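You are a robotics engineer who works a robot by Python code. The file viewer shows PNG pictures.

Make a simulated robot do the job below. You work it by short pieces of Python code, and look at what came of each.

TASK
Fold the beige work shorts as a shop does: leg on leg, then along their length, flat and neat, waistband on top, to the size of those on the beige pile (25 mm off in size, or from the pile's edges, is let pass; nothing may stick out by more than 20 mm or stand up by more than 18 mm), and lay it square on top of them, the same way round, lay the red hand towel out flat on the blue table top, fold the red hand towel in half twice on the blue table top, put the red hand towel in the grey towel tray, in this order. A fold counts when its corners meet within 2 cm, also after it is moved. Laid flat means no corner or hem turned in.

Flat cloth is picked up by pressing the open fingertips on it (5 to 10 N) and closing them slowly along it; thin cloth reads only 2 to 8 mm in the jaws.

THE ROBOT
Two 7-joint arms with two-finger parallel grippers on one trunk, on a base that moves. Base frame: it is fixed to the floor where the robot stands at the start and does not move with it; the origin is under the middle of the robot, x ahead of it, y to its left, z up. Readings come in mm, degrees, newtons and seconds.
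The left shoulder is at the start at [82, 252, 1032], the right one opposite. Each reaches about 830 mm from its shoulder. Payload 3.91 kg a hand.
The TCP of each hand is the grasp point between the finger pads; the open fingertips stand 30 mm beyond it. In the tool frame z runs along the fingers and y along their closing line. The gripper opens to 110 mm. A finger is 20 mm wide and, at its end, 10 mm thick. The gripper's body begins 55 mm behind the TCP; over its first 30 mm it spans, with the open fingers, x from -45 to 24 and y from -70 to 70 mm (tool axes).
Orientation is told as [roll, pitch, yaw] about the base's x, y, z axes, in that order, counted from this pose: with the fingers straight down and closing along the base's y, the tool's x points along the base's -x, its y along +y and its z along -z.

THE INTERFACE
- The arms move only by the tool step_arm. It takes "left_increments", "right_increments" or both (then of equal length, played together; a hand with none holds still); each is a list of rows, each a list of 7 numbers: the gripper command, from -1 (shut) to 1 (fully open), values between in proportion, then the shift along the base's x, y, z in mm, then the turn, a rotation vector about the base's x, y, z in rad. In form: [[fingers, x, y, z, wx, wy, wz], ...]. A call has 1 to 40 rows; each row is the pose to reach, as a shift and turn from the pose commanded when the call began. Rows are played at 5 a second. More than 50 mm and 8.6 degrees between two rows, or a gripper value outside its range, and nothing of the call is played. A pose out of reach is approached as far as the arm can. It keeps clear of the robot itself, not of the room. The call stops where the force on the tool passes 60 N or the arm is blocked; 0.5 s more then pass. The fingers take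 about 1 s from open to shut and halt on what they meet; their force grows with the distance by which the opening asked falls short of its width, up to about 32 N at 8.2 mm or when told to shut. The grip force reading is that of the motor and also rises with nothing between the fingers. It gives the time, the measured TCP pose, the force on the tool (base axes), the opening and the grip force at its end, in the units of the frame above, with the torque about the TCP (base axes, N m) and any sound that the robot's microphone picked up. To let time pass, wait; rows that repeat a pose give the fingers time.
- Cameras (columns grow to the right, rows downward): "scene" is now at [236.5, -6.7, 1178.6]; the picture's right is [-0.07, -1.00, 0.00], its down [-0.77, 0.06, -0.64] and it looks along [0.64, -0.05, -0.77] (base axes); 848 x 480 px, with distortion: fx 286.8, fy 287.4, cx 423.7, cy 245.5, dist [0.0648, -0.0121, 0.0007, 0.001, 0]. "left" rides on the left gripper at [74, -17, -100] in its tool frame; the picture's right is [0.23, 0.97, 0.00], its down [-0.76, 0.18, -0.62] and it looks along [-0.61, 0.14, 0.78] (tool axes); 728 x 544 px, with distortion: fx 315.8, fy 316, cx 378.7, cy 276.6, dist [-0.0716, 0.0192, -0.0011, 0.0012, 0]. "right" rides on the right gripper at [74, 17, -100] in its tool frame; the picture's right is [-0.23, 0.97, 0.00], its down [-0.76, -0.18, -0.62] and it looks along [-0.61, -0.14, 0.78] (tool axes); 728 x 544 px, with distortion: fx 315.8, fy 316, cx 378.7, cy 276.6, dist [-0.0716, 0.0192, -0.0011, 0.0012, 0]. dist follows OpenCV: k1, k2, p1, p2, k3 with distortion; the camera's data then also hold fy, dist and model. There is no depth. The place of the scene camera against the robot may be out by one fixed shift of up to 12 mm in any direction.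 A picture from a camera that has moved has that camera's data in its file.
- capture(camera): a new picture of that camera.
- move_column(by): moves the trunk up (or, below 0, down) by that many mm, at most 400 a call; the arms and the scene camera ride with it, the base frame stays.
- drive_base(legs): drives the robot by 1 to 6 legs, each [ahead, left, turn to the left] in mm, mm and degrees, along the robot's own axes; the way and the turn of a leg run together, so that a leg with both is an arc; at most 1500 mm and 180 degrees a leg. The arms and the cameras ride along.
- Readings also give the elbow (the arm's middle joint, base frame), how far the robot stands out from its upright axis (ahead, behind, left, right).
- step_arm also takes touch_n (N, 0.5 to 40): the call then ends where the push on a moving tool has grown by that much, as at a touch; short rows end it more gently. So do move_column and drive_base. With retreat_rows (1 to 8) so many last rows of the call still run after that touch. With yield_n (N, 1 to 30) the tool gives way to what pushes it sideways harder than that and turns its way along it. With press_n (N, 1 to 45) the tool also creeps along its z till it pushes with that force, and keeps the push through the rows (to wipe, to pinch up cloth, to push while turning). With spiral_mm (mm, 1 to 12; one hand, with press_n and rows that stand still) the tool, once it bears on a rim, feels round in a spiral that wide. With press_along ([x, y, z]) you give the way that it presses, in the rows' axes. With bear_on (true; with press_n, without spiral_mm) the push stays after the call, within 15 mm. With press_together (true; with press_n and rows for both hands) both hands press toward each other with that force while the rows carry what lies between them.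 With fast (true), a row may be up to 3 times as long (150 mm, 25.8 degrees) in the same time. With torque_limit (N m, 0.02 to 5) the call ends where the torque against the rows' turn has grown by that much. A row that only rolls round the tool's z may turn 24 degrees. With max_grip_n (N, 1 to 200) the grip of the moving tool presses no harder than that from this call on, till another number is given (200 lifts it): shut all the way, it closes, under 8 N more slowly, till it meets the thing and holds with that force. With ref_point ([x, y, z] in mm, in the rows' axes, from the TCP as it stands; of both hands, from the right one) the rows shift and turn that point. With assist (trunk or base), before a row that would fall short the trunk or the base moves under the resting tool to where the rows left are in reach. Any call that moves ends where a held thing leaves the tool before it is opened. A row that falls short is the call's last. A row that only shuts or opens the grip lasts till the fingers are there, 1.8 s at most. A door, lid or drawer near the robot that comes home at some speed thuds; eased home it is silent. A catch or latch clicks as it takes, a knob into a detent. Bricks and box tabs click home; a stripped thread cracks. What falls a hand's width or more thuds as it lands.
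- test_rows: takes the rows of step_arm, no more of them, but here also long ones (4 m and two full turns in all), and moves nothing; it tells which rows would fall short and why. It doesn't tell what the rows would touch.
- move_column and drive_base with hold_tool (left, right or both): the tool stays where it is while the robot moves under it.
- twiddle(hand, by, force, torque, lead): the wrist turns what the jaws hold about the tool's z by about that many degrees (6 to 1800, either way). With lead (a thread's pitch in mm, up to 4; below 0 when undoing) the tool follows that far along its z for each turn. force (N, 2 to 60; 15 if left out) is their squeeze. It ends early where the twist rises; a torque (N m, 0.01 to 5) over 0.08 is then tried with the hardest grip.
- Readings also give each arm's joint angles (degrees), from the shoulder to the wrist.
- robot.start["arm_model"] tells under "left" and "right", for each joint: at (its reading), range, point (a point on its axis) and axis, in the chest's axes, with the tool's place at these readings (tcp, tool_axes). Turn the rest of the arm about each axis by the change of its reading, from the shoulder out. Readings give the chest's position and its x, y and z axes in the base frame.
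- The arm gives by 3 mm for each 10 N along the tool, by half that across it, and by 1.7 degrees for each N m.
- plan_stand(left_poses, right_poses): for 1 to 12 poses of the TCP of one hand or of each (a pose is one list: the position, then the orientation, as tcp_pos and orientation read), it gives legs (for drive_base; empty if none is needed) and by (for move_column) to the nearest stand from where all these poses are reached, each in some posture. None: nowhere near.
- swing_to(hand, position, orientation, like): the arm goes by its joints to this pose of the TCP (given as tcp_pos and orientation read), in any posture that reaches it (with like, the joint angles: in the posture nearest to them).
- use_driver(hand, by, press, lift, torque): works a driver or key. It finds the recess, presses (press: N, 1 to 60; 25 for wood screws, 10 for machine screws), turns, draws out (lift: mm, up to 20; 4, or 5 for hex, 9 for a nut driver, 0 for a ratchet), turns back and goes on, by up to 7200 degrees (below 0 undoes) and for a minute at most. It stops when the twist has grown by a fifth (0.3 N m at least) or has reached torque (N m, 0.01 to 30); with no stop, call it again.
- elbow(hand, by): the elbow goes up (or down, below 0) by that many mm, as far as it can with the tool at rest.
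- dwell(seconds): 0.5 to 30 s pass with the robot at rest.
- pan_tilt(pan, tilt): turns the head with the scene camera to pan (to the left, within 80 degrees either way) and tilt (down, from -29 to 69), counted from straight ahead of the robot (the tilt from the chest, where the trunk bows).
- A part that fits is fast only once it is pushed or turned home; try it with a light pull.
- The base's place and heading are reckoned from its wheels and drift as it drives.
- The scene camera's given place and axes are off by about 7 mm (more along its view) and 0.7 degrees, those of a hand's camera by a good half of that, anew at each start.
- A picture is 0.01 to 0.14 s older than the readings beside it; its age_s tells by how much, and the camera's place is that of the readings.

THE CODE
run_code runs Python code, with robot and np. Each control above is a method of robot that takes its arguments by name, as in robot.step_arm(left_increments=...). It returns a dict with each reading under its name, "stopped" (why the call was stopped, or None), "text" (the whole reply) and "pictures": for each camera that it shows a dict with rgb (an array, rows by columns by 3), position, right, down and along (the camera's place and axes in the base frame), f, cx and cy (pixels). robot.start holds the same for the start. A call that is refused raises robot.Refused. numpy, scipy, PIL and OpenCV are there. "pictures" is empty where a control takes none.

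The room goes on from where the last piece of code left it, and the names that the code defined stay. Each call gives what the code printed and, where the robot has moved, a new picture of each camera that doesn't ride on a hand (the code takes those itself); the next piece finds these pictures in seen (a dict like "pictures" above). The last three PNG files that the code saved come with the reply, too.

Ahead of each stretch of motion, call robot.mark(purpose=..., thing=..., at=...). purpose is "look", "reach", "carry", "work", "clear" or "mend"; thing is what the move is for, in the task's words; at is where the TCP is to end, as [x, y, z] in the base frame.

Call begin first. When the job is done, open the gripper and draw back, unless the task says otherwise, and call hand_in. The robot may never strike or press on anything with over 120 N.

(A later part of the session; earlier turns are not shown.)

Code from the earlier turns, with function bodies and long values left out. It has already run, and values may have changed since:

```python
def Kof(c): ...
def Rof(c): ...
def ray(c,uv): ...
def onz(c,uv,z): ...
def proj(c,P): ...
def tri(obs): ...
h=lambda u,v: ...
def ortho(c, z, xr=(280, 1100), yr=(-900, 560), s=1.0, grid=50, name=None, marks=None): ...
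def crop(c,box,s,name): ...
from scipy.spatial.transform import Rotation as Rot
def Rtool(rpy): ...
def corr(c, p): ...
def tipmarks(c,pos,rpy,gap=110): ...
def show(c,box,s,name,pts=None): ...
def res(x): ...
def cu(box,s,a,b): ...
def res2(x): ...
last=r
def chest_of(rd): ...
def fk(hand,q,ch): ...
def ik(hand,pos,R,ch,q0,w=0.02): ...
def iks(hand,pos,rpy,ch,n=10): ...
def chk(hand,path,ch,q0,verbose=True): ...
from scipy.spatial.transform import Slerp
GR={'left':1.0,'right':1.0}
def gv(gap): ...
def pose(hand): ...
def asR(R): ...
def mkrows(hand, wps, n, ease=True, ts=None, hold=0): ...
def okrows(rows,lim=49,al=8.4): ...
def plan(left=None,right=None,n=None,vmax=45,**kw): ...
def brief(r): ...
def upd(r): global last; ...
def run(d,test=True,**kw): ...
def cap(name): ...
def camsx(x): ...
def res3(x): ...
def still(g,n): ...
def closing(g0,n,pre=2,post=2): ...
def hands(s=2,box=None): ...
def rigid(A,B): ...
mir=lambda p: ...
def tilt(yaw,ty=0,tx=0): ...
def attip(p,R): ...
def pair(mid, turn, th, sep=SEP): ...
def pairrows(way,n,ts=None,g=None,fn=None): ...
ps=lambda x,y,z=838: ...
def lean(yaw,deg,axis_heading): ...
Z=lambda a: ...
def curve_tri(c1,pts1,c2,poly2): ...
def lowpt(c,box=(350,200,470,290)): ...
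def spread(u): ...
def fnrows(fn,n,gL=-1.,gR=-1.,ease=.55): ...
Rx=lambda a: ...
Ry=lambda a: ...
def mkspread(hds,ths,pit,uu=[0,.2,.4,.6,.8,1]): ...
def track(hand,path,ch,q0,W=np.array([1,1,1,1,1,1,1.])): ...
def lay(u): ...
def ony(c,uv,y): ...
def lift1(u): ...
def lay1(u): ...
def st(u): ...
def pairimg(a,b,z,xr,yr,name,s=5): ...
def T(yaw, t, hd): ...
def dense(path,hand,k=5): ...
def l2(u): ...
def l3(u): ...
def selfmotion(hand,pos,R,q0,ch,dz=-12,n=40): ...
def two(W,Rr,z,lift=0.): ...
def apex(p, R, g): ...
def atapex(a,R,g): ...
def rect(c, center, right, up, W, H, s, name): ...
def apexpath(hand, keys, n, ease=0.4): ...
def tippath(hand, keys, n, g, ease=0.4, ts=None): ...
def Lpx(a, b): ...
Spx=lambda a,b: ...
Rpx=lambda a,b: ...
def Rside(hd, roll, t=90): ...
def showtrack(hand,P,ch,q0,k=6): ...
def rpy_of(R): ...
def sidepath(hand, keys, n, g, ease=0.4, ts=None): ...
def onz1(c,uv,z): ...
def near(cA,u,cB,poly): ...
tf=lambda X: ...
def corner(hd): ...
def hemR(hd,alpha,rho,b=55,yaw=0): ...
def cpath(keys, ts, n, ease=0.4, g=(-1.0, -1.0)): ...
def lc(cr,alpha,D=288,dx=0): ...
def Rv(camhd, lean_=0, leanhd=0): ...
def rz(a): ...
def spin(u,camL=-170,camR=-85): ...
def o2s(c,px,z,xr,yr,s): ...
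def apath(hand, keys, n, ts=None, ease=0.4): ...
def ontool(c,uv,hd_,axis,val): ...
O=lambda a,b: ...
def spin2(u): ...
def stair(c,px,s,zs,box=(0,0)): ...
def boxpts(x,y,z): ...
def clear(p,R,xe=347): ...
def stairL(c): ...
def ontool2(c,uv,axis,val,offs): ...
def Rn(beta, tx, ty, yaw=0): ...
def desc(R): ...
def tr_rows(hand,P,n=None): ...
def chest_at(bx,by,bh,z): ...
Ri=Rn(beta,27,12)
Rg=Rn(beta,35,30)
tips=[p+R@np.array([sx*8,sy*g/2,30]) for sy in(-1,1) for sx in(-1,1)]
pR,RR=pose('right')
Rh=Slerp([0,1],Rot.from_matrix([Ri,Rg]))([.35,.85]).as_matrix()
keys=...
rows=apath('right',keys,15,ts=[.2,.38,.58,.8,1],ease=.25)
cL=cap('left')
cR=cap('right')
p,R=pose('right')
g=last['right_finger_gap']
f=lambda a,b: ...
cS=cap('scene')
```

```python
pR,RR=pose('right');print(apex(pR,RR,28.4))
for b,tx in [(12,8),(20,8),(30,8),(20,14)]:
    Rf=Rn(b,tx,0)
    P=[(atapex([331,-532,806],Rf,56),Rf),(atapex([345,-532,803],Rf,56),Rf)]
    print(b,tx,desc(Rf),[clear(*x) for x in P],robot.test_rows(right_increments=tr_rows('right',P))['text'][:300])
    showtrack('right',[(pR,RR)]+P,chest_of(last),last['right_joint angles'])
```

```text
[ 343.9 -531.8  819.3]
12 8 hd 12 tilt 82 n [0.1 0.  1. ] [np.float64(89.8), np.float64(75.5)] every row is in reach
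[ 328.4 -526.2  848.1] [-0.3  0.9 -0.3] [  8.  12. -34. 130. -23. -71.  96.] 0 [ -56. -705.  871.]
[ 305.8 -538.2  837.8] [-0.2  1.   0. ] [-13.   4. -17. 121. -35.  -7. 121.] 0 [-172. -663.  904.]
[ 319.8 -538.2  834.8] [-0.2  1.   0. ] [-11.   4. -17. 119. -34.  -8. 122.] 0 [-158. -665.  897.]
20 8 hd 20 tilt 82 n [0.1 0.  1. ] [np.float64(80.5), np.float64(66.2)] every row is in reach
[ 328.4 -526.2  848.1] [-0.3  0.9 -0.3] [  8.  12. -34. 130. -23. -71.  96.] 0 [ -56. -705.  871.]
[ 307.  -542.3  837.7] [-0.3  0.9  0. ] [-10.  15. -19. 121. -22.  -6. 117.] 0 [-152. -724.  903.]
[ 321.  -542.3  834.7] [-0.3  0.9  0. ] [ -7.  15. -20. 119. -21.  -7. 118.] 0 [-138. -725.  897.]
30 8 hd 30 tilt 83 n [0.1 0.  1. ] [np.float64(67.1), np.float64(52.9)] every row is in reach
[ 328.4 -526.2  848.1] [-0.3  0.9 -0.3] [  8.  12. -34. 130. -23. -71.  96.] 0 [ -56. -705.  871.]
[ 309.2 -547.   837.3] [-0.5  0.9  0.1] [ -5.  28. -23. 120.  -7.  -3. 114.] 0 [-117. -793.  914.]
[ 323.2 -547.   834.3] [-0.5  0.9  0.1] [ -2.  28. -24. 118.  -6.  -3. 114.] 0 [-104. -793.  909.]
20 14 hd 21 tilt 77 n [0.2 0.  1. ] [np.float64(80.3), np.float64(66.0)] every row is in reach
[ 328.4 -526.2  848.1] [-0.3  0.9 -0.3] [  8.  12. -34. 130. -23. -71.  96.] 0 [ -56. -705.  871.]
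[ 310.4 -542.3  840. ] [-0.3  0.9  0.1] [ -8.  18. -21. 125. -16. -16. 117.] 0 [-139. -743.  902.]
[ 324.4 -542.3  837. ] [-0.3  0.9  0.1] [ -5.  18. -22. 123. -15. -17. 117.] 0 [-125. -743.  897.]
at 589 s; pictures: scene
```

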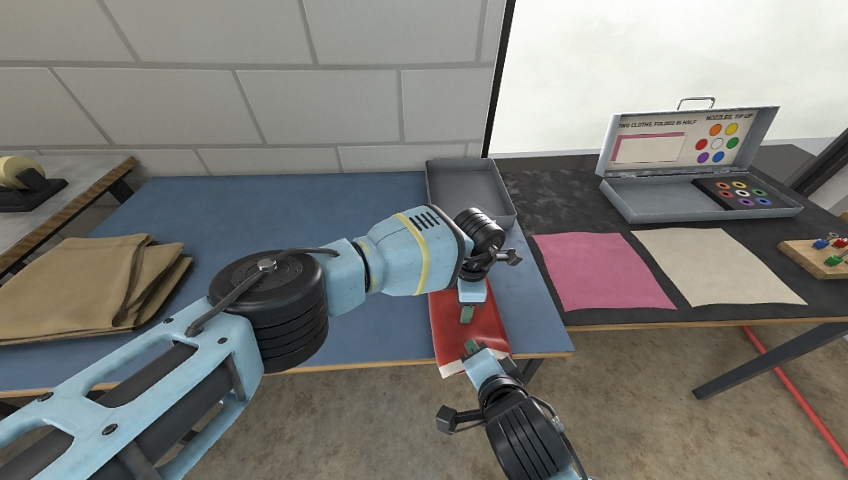

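```python
Rf=Rn(12,11,6)
keys=[(np.array([334,-532,808.]),Rf,50)]
rows=apath('right',keys,7,ease=.35)
print(okrows(rows))
robot.mark(purpose='mend',thing='red hand towel',at=list(map(float,atapex(keys[-1][0],Rf,50))))
r=run({'right_increments':rows})
cL=cap('left');cR=cap('right')
show(cL,(450,0,728,380),3,'c1.png');show(cR,(200,30,500,380),3.3,'c2.png')
```

```text
True
t 590.9 stopped None
  left [451.5, -524.0, 843.5] [0.1, -0.1, 84.9] F [0.1, 2.0, 4.3] gap 53.1 gf 0.0 q [93, -15, -96, 45, -101, 78, -32]
  right [309.9, -535.1, 838.4] [77.9, -3.8, -77.5] F [0.7, 0.5, 0.2] gap 50.6 gf 0.1 q [-11, 8, -21, 123, -36, -16, 119]
  > right joints allow a turn about the tool's z of: [0.0, -360.0]
at 591 s; pictures: scene, c1.png, c2.png
```

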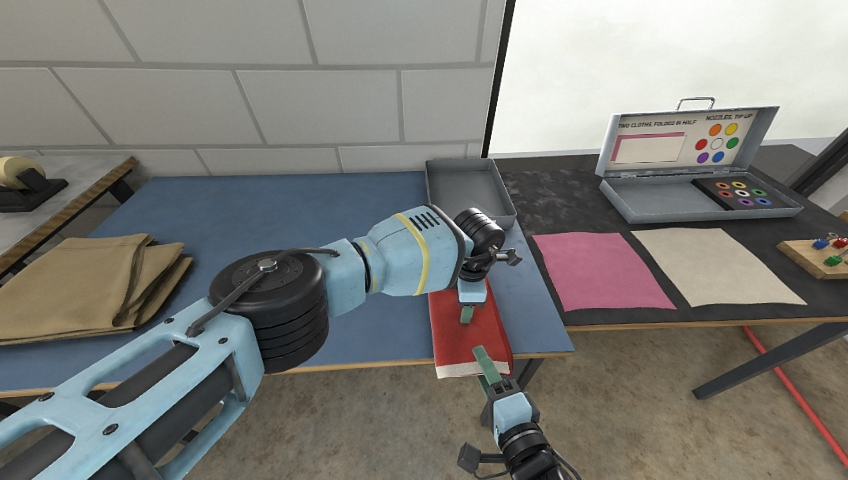

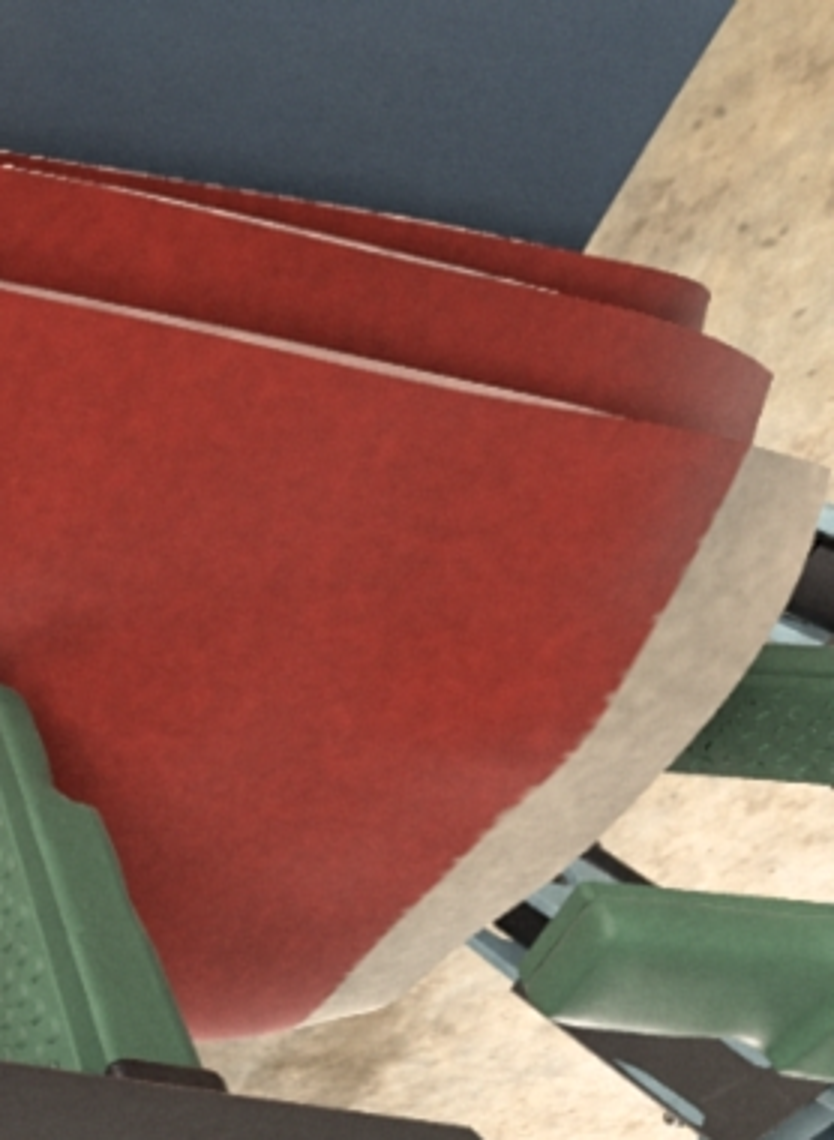

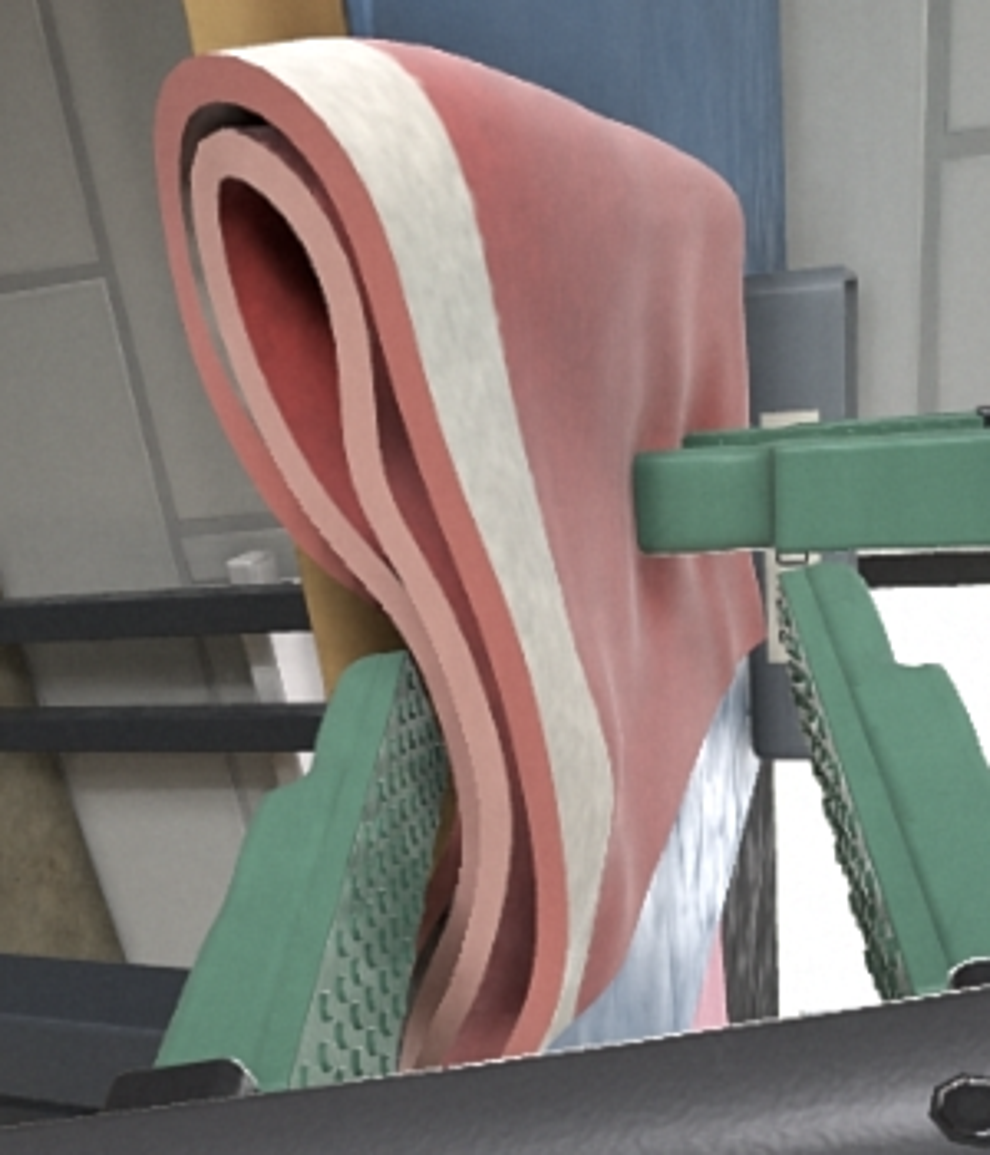

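```python
p,R=pose('right');g=last['right_finger_gap']
f=lambda a,b:cu((200,30),3.3,a,b)
for nm,q in [('tipnear',(407,652)),('padfar',(450,770)),('br low',(432,700)),('br low',(452,770)),('tr',(478,740)),('tw',(525,740)),('bw last',(370,598))]:
    print(nm,q,[ontool(cR,f(*q),'right',1,v-g/2).tolist() for v in (0,4,8,12,17)])
fl=lambda a,b:cu((450,0),3,a,b)
poly=[fl(*q) for q in [(828,467),(800,570),(760,660),(665,775),(590,845),(470,935),(380,1005)]]
for q in [(480,520),(520,640),(548,740),(565,900)]:
    P,e=near(cR,f(*q),cL,poly);print(q,P,e,R.T@(P+[-3,-2,3]-p))
show(cR,(280,180,380,360),6.4,'c2.png')
```

```text
tipnear (407, 652) [[9.9, -25.3, 30.3], [16.3, -21.3, 17.9], [22.7, -17.3, 5.5], [29.0, -13.3, -6.8], [37.0, -8.3, -22.3]]
padfar (450, 770) [[-9.9, -25.3, 29.1], [-1.5, -21.3, 16.8], [6.8, -17.3, 4.6], [15.1, -13.3, -7.7], [25.4, -8.3, -23.0]]
br low (432, 700) [[0.1, -25.3, 33.1], [7.4, -21.3, 20.5], [14.7, -17.3, 7.8], [22.1, -13.3, -4.8], [31.2, -8.3, -20.6]]
br low (452, 770) [[-10.5, -25.3, 30.0], [-2.2, -21.3, 17.6], [6.2, -17.3, 5.3], [14.6, -13.3, -7.0], [25.1, -8.3, -22.5]]
tr (478, 740) [[-18.5, -25.3, 49.0], [-9.3, -21.3, 34.8], [-0.2, -17.3, 20.6], [9.0, -13.3, 6.4], [20.4, -8.3, -11.4]]
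tw (525, 740) [[-42.5, -25.3, 82.8], [-31.0, -21.3, 65.3], [-19.4, -17.3, 47.7], [-7.9, -13.3, 30.2], [6.5, -8.3, 8.3]]
bw last (370, 598) [[21.6, -25.3, 24.1], [26.8, -21.3, 12.3], [32.0, -17.3, 0.6], [37.3, -13.3, -11.2], [43.8, -8.3, -25.9]]
(480, 520) [ 321.9 -502.9  824.2] 0.1 [28.2 -5.9 16.9]
(520, 640) [ 321.  -517.4  827.3] 0.1 [14.1 -4.7 12.6]
(548, 740) [ 320.3 -530.4  829.2] 0.1 [ 1.4 -4.4  8.9]
(565, 900) [ 318.7 -553.2  828.8] 0.1 [-20.4  -7.5   3. ]
at 591 s; pictures: c2.png
```

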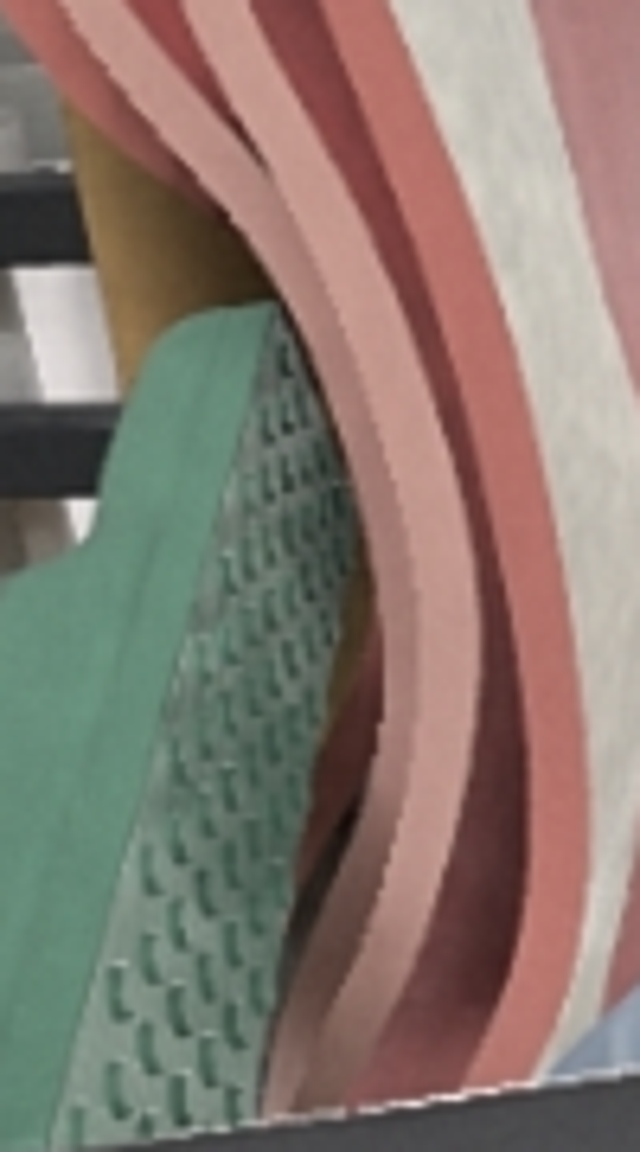

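```python
robot.mark(purpose='mend',thing='red hand towel',at=[473,-524,844])
g=GR['left']
rows=[[g,22*u,0,0,0,0,0] for u in (.1,.35,.65,.9,1.)]
r=run({'left_increments':rows},press_n=4.5,bear_on=True)
cL=cap('left');cR=cap('right')
show(cL,(450,0,728,380),3,'c1.png');show(cR,(200,30,500,380),3.3,'c2.png')
```

```text
TEST: left hand would fall short: row 4, 5 (row 4: the arm would meet the robot's body; short by 3.0 mm and 0.0 degrees; the last pose is in reach with the trunk moved by -100.0 mm; with assist the robot looks for a place from which the rows are in reach)
Traceback (most recent call last):
  File "code287", line 4, in <module>
    r=run({'left_increments':rows},press_n=4.5,bear_on=True)
  File "code12", line 48, in run
    if 'fall short' in t and 'no row' not in t.lower(): print('TEST:',t); raise Exception('would fall short')
                                                                          ^^^^^^^^^^^^^^^^^^^^^^^^^^^^^^^^^^^
Exception: would fall short
at 591 s; pictures: scene
```

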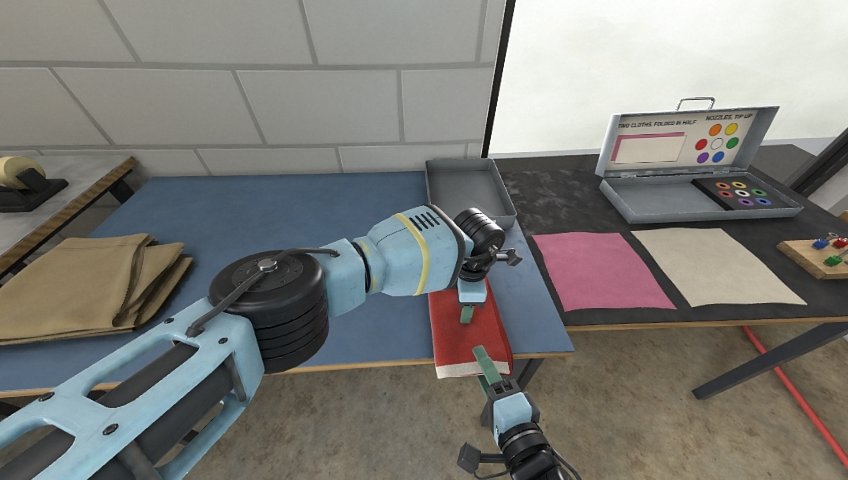

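```python
for dy in (8,12,16):
    rows=[[g,21*u,dy*u,0,0,0,0] for u in (.1,.35,.65,.9,1.)]
    t=robot.test_rows(left_increments=rows)['text'];print(dy,t[:200])
    if 'fall short' not in t: break
robot.mark(purpose='mend',thing='red hand towel',at=[472,-524+dy,844])
r=run({'left_increments':rows},press_n=4.5,bear_on=True)
cL=cap('left');cR=cap('right')
show(cL,(450,0,728,380),3,'c1.png');show(cR,(200,30,500,380),3.3,'c2.png')
```

```text
8 every row is in reach
t 592.4 stopped None
  left [471.3, -516.6, 843.3] [0.0, 0.1, 84.7] F [-2.2, 0.1, 3.9] gap 53.1 gf 0.2 q [93, -17, -95, 38, -100, 77, -37]
  right [309.8, -535.1, 838.8] [77.9, -3.9, -77.5] F [0.5, 0.3, 0.3] gap 50.6 gf 0.1 q [-11, 8, -21, 123, -36, -16, 119]
  > left joints allow a turn about the tool's z of: [130.0, -210.0]
at 592 s; pictures: scene, c1.png, c2.png
```

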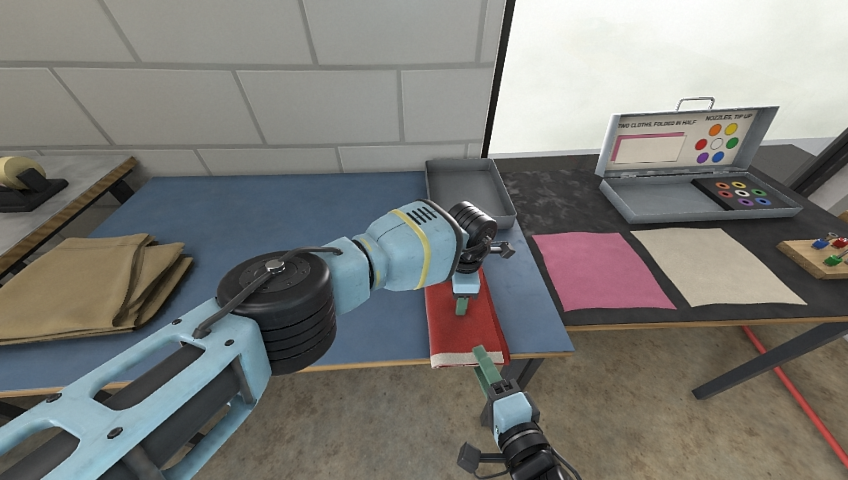

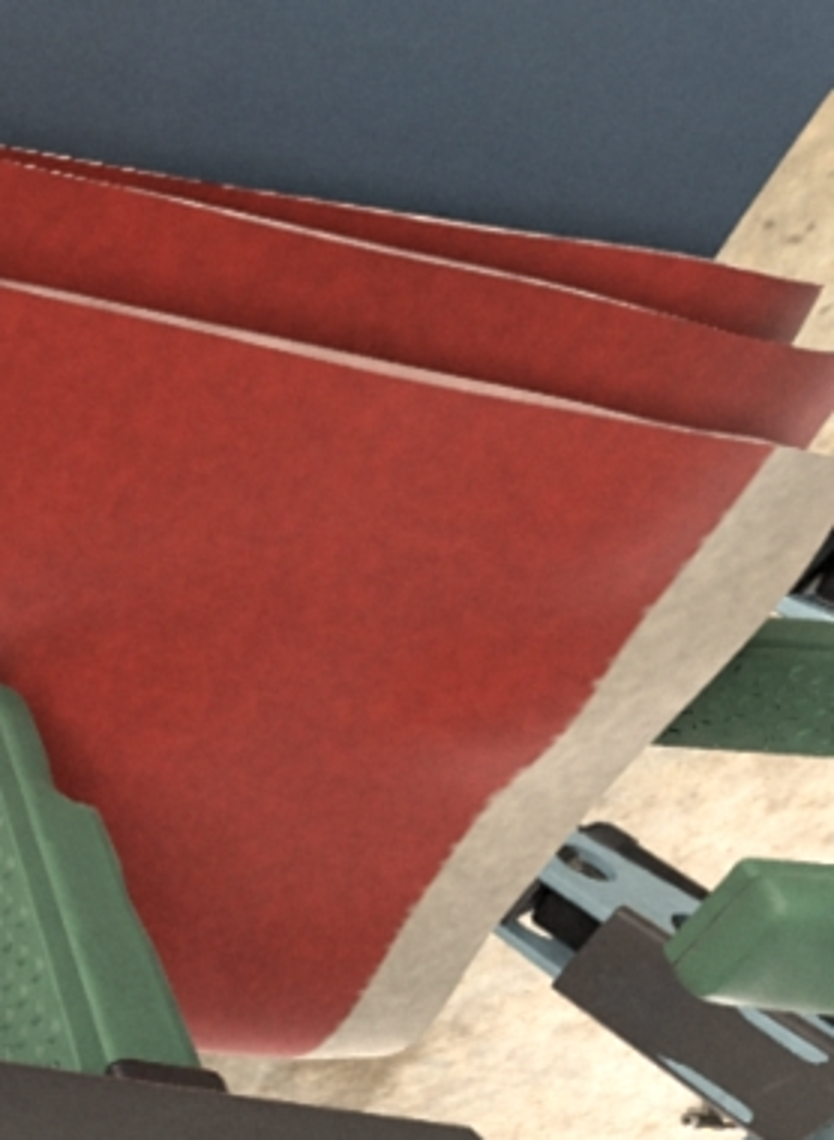

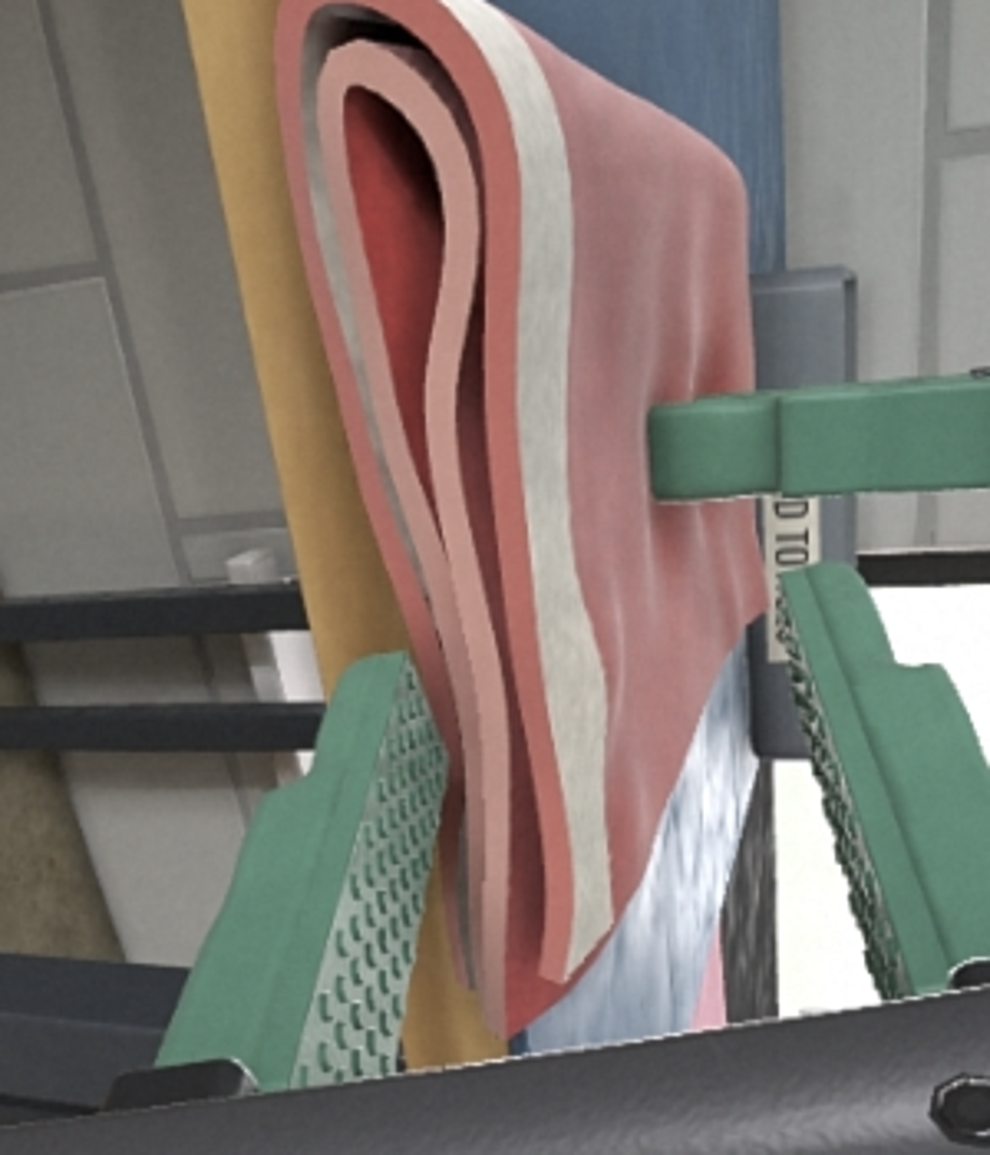

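```python
f=lambda a,b:cu((200,30),3.3,a,b)
def atx(c,uv,x):
    o,d=ray(c,uv); return (o+d*(x-o[0])/d[0]).round(1).tolist()
for nm,q in [('bw low',(345,400)),('bw low',(385,560)),('bw low',(440,870)),('bw low',(460,980)),('wood bottom',(300,580)),('wood bottom',(215,150)),('wood top',(507,1050))]:
    print(nm,[atx(cR,f(*q),x) for x in ((333,338,343) if nm[0]=='b' else (346,350,354))])
print(cR['position'])
```

```text
bw low [[333.0, -488.9, 804.8], [338.0, -489.3, 802.3], [343.0, -489.6, 799.8]]
bw low [[333.0, -509.5, 806.0], [338.0, -510.6, 803.5], [343.0, -511.8, 801.1]]
bw low [[333.0, -557.7, 804.7], [338.0, -560.8, 802.2], [343.0, -563.8, 799.6]]
bw low [[333.0, -578.8, 804.1], [338.0, -582.7, 801.5], [343.0, -586.6, 799.0]]
wood bottom [[346.0, -514.7, 784.9], [350.0, -515.7, 782.5], [354.0, -516.7, 780.1]]
wood bottom [[346.0, -457.4, 786.9], [350.0, -456.8, 784.6], [354.0, -456.2, 782.2]]
wood top [[346.0, -604.7, 804.0], [350.0, -608.2, 802.1], [354.0, -611.8, 800.3]]
[ 205.4 -479.5  868.7]
at 592 s; pictures: none, as the robot has not moved
```

```python
keys=[(np.array([332,-528,797.]),Rf,54),(np.array([343.5,-523,796.5]),Rf,54),(np.array([344,-523,802.]),Rf,54)]
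rows=apath('right',keys,6,ts=[.36,.75,1],ease=.2)
robot.mark(purpose='reach',thing='red hand towel',at=list(map(float,atapex(keys[-1][0],Rf,54))))
r=run({'right_increments':rows})
cR0=cap('right');show(cR0,(200,30,500,380),3.3,'c1.png')
print(apex(*pose('right'),last['right_finger_gap']))
```

```text
t 594.4 stopped None
  left [471.2, -516.5, 843.0] [-0.1, 0.1, 84.7] F [-1.1, 0.0, 4.0] gap 53.1 gf 0.0 q [93, -17, -95, 38, -100, 77, -37]
  right [320.4, -526.3, 834.6] [78.0, -3.4, -77.6] F [0.5, 0.3, 0.0] gap 53.5 gf 0.1 q [-8, 8, -23, 121, -41, -17, 124]
  > right joints allow a turn about the tool's z of: [40.0, -360.0]
[ 344.  -523.1  802.3]
at 594 s; pictures: scene, c1.png
```

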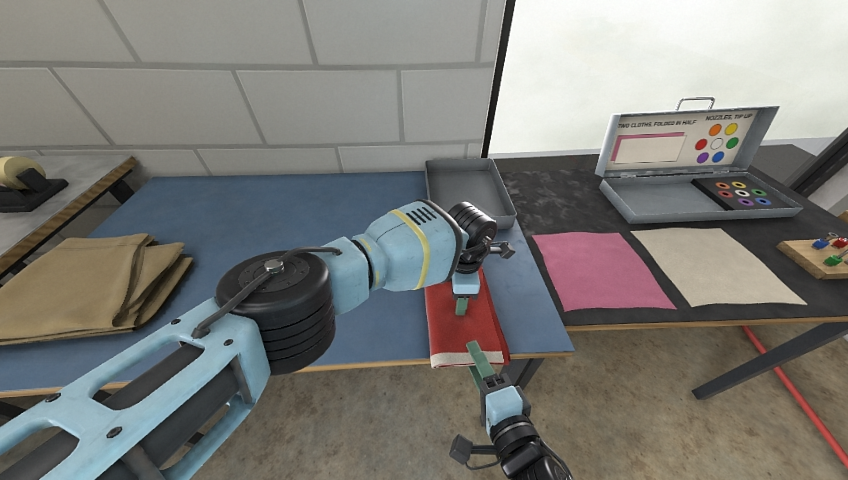

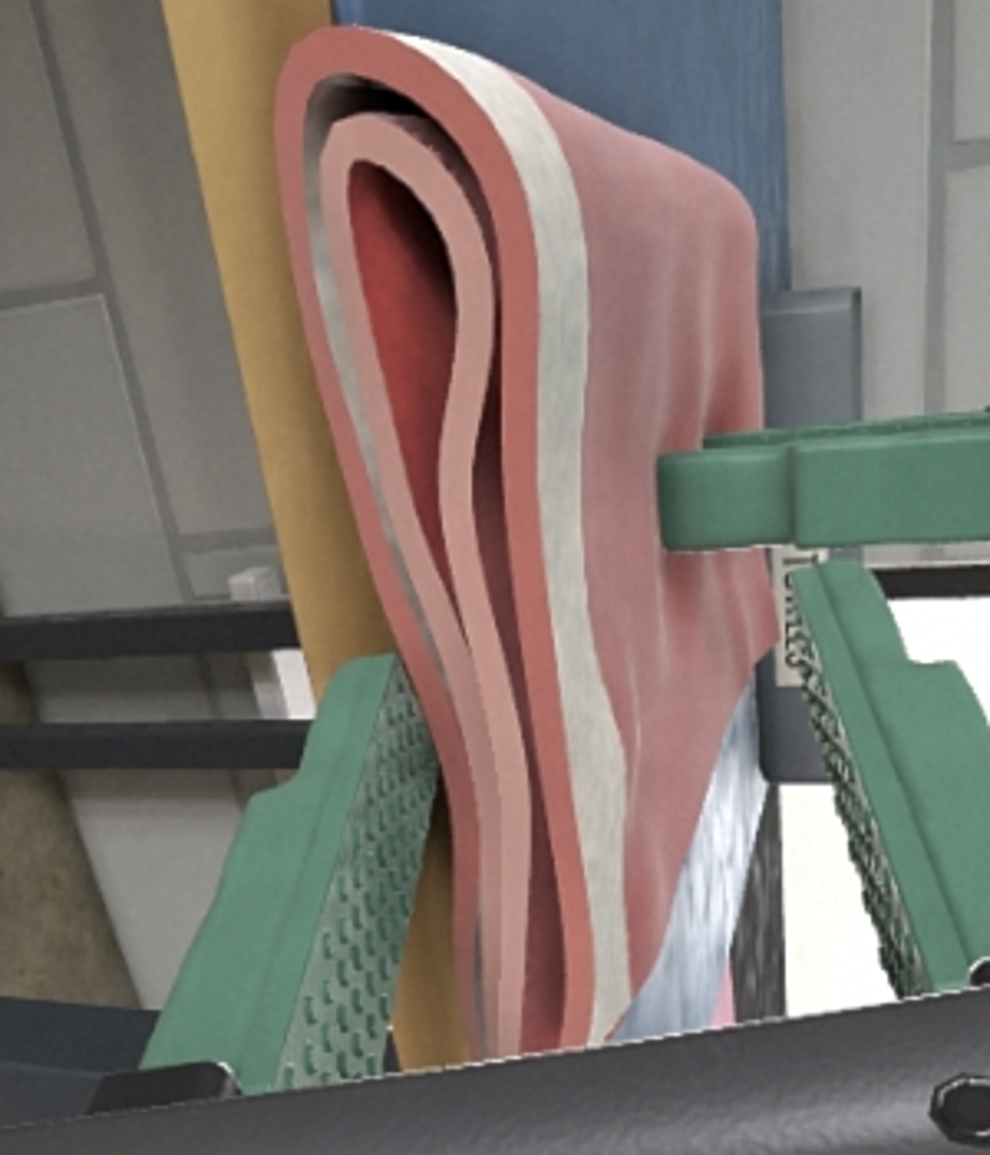

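```python
robot.mark(purpose='carry',thing='red hand towel',at=[448,-517,844])
rows=[[g,-23*u,0,0,0,0,0] for u in (.1,.3,.55,.78,.93,1.)]
r=run({'left_increments':rows},press_n=4.5,bear_on=True)
cL=cap('left');cR=cap('right')
show(cL,(450,0,728,380),3,'c1.png');show(cR,(200,30,500,380),3.3,'c2.png')
```

```text
t 595.9 stopped None
  left [450.2, -515.7, 843.4] [-0.3, 0.0, 84.8] F [1.4, 0.6, 3.9] gap 53.1 gf 0.0 q [93, -13, -96, 49, -101, 78, -30]
  right [320.6, -526.4, 834.4] [78.0, -3.4, -77.6] F [0.4, 0.4, -0.2] gap 53.5 gf 0.6 q [-8, 8, -22, 121, -41, -17, 124]
  > left joints allow a turn about the tool's z of: [140.0, -200.0]
at 596 s; pictures: scene, c1.png, c2.png
```

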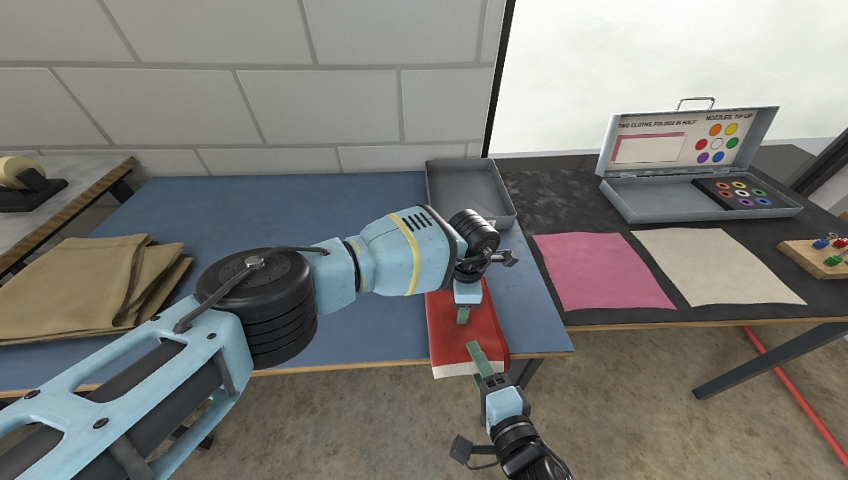

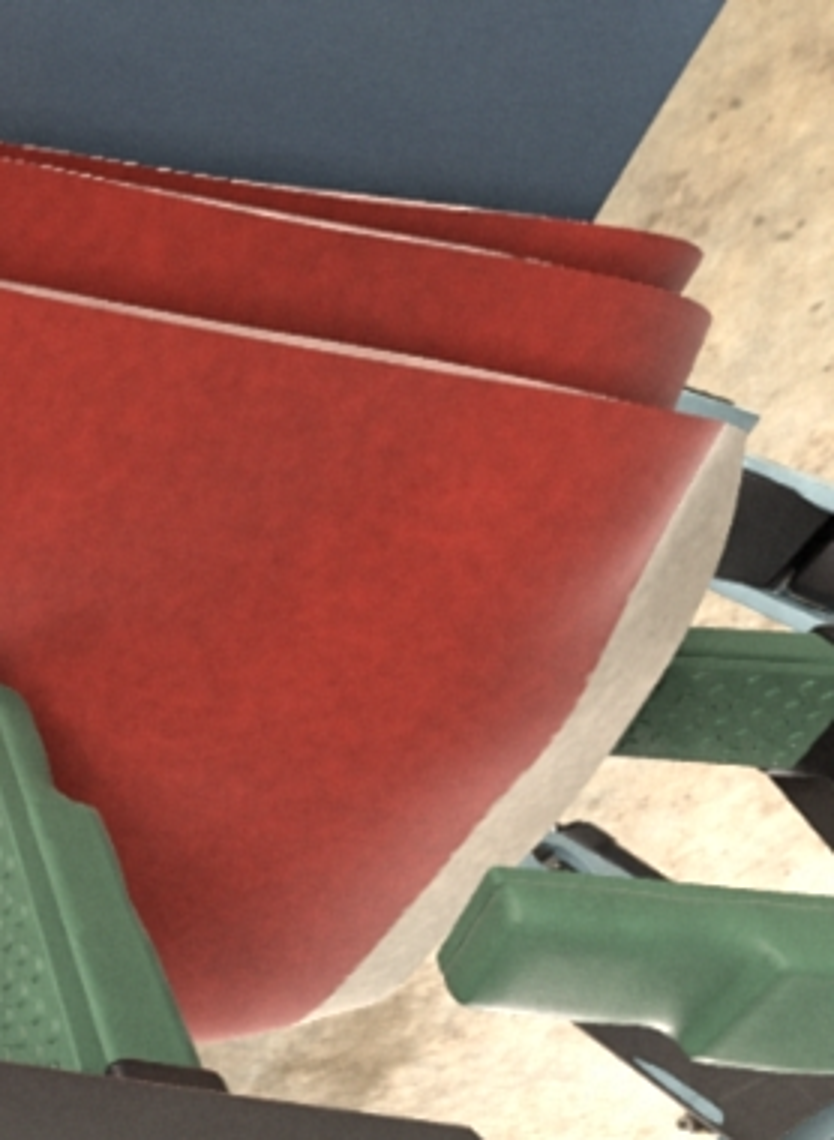

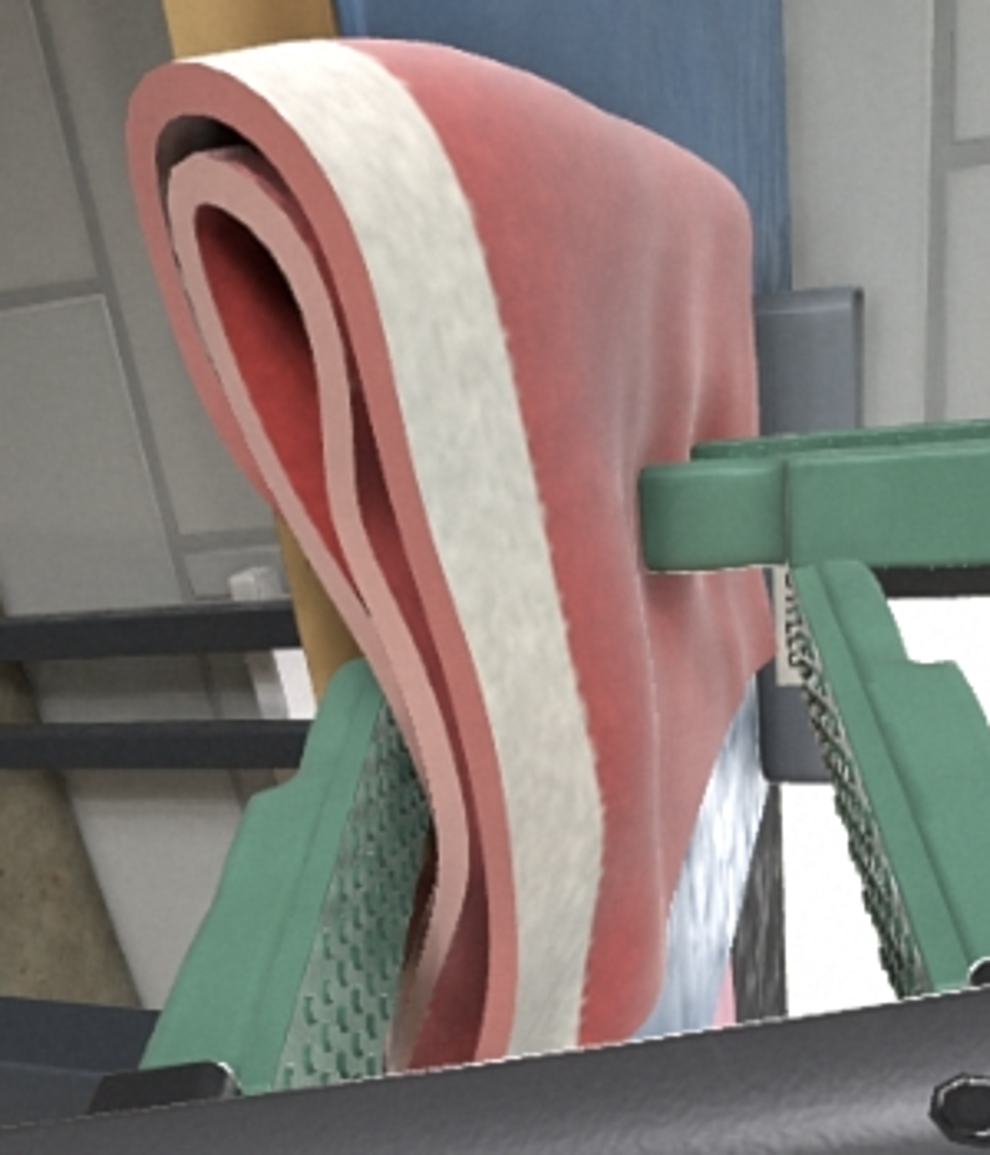

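```python
p,R=pose('right');gg=last['right_finger_gap']
for nm,q in [('near',(388,705)),('mid',(410,765)),('far',(431,835))]:
    print(nm,q,[ontool(cR,f(*q),'right',1,v-gg/2).tolist() for v in (0,2,4,8)])
poly=[fl(*q) for q in [(748,435),(738,510),(712,590),(665,680),(610,760),(545,835),(440,945),(385,995)]]
for q in [(440,570),(485,720),(510,830),(515,960)]:
    P,e=near(cR,f(*q),cL,poly);print(q,P,e,R.T@(P+[-3,-2,3]-p))
show(cR,(280,200,380,360),7,'c2.png')
```

```text
near (388, 705) [[9.0, -26.8, 19.0], [12.1, -24.8, 13.5], [15.3, -22.8, 8.1], [21.5, -18.8, -2.8]]
mid (410, 765) [[-0.1, -26.8, 17.9], [3.5, -24.8, 12.5], [7.0, -22.8, 7.2], [14.1, -18.8, -3.6]]
far (431, 835) [[-10.1, -26.8, 14.9], [-6.1, -24.8, 9.7], [-2.0, -22.8, 4.4], [6.0, -18.8, -6.1]]
(440, 570) [ 320.9 -496.7  819.3] 0.1 [28.3 -9.5  5.5]
(485, 720) [ 321.2 -514.6  821.2] 0.0 [10.7 -9.4  1.8]
(510, 830) [ 321.3 -529.4  821.8] 0.1 [ -3.8 -10.3  -1.2]
(515, 960) [ 321.2 -548.7  819.3] 0.0 [-22.5 -14.7  -4.5]
at 596 s; pictures: c2.png
```

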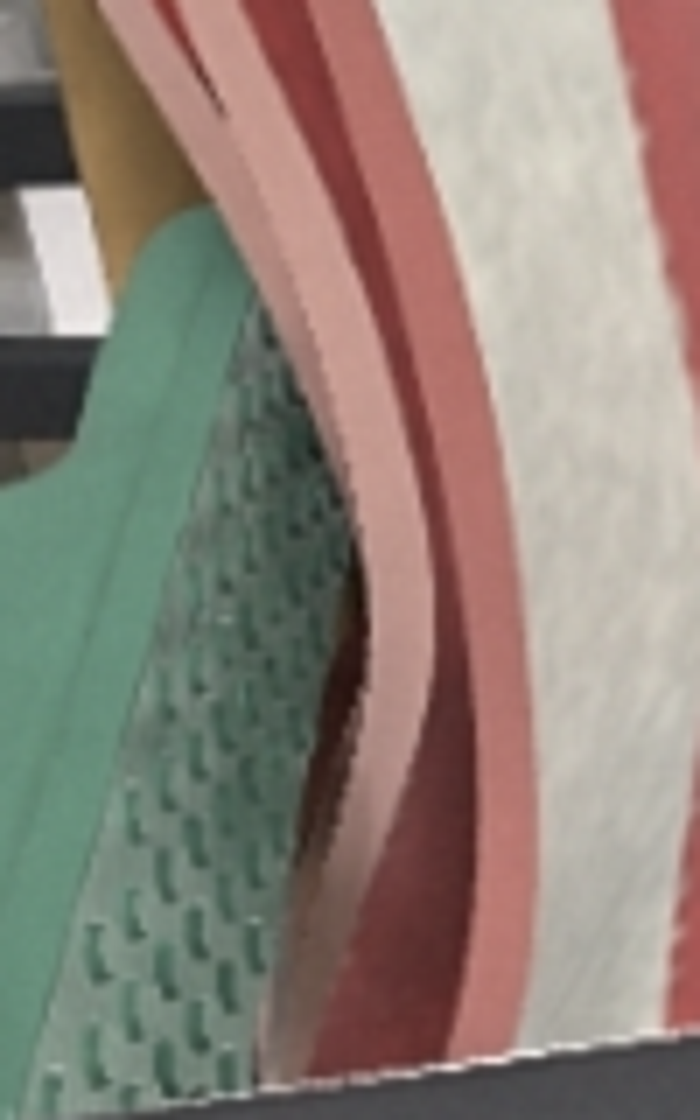

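```python
Rf2=Rn(12,9,4)
keys=[(np.array([345,-526,789.]),Rf2,64)]
rows=apath('right',keys,4,ease=.3)
robot.mark(purpose='mend',thing='red hand towel',at=list(map(float,atapex(keys[-1][0],Rf2,64))))
r=run({'right_increments':rows})
cL=cap('left');cR=cap('right')
show(cL,(450,0,728,380),3,'c1.png');show(cR,(200,30,500,380),3.3,'c2.png')
```

```text
t 597.4 stopped None
  left [450.1, -515.6, 843.0] [-0.3, 0.1, 84.8] F [1.2, 0.1, 4.6] gap 52.9 gf 0.0 q [93, -13, -96, 49, -101, 78, -30]
  right [320.9, -529.8, 825.4] [80.5, -2.0, -77.7] F [0.3, 0.2, 0.2] gap 64.6 gf 0.1 q [-10, 5, -19, 118, -42, -10, 126]
  > right joints allow a turn about the tool's z of: [40.0, -360.0]
at 598 s; pictures: scene, c1.png, c2.png
```

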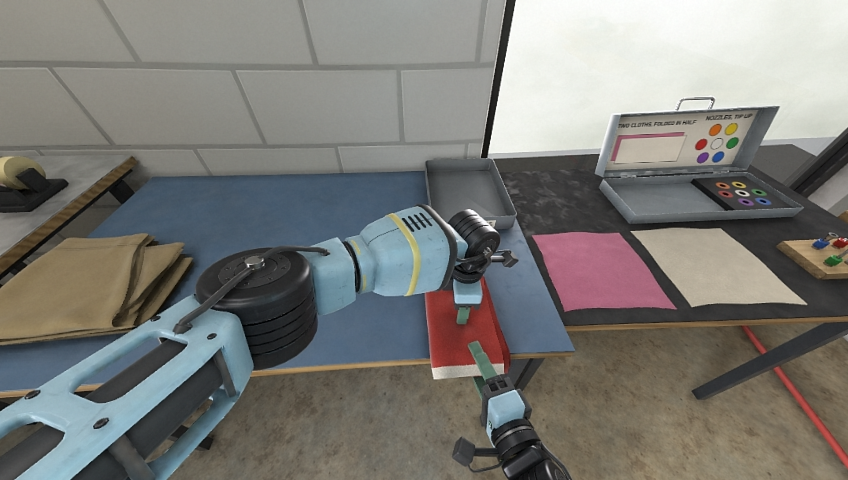

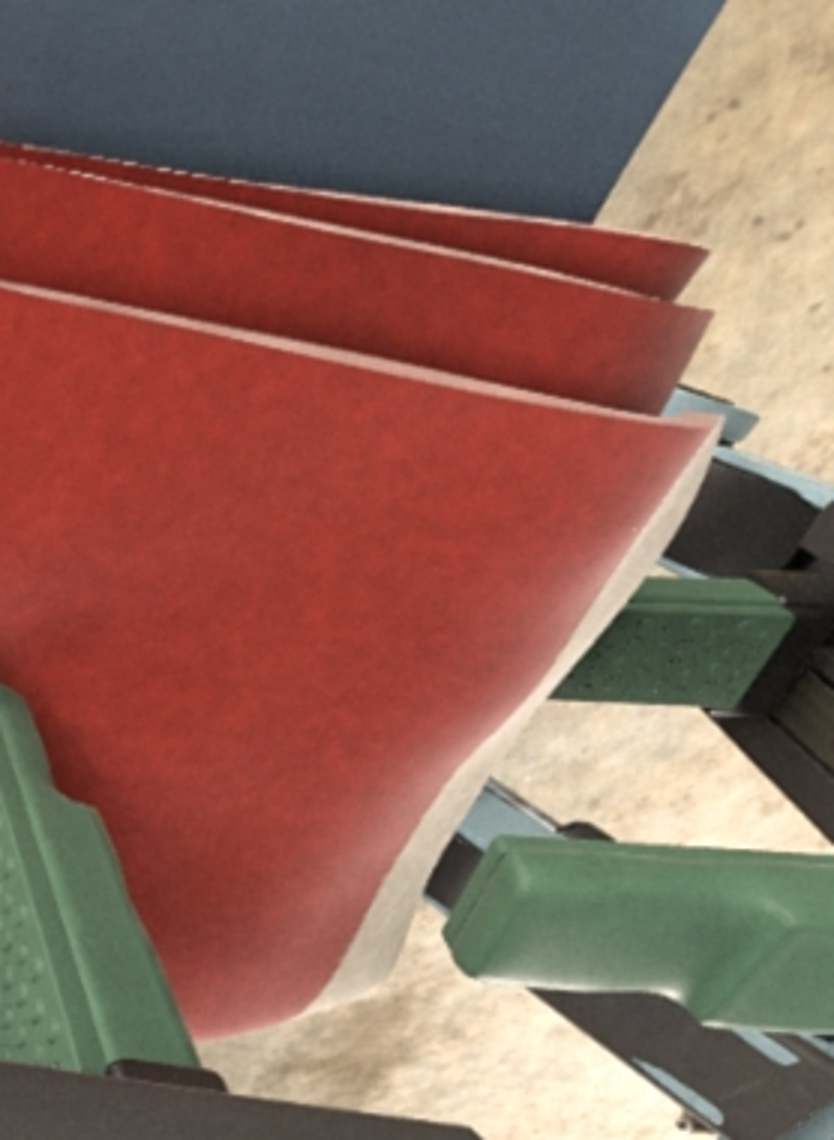

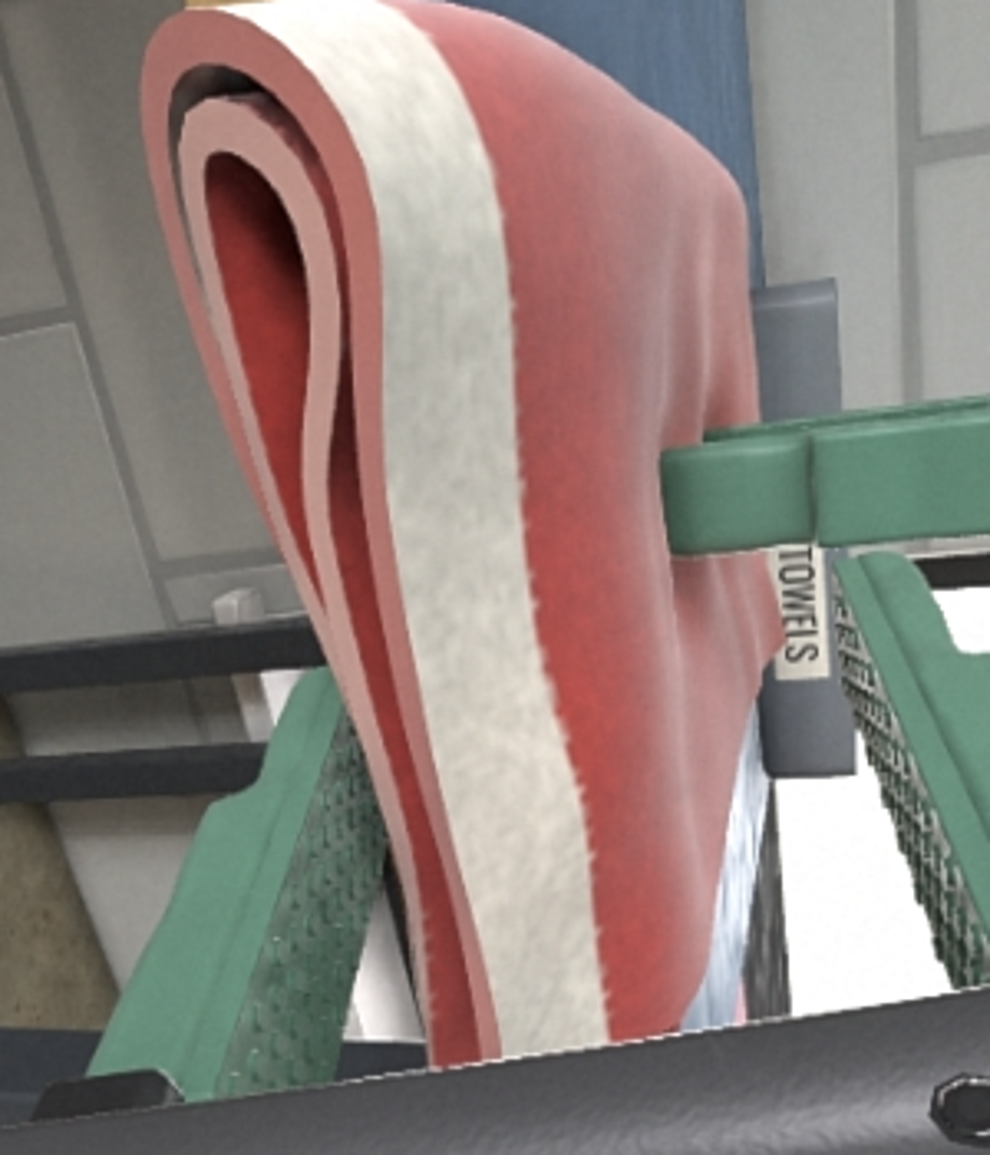

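```python
p,R=pose('right');gg=last['right_finger_gap'];print(apex(p,R,gg),cR['position'])
for nm,q in [('near',(347,705)),('mid',(366,765)),('far',(388,835))]:
    print(nm,q,[ontool(cR,f(*q),'right',1,v-gg/2).tolist() for v in (0,2,4)],[atx(cR,f(*q),x) for x in (322,330,338)])
poly=[fl(*q) for q in [(723,417),(712,470),(680,535),(640,590),(550,700),(490,780),(430,870),(390,975)]]
for q in [(395,570),(420,720),(450,830),(485,960)]:
    P,e=near(cR,f(*q),cL,poly);print(q,P,e,R.T@(P+[-3,-2,3]-p))
```

```text
[ 344.9 -525.9  788.6] [ 215.6 -475.6  853.8]
near (347, 705) [[9.5, -32.3, 20.0], [12.3, -30.3, 15.2], [15.0, -28.3, 10.4]] [[322.0, -514.5, 796.0], [330.0, -517.4, 791.7], [338.0, -520.4, 787.3]]
mid (366, 765) [[1.4, -32.3, 17.6], [4.4, -30.3, 12.8], [7.5, -28.3, 8.1]] [[322.0, -522.4, 796.3], [330.0, -526.0, 792.0], [338.0, -529.5, 787.7]]
far (388, 835) [[-8.5, -32.3, 14.5], [-5.1, -30.3, 9.9], [-1.6, -28.3, 5.3]] [[322.0, -532.2, 796.7], [330.0, -536.5, 792.4], [338.0, -540.7, 788.1]]
(395, 570) [ 322.1 -499.2  806.1] 0.1 [ 28.8 -14.4   6.8]
(420, 720) [ 321.4 -517.1  805. ] 0.2 [ 11.6 -16.8   2.6]
(450, 830) [ 321.2 -531.5  805.5] 0.0 [ -2.4 -17.3  -0.6]
(485, 960) [ 320.3 -550.5  806.3] 0.1 [-20.8 -18.   -5.4]
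at 598 s; pictures: none, as the robot has not moved
```

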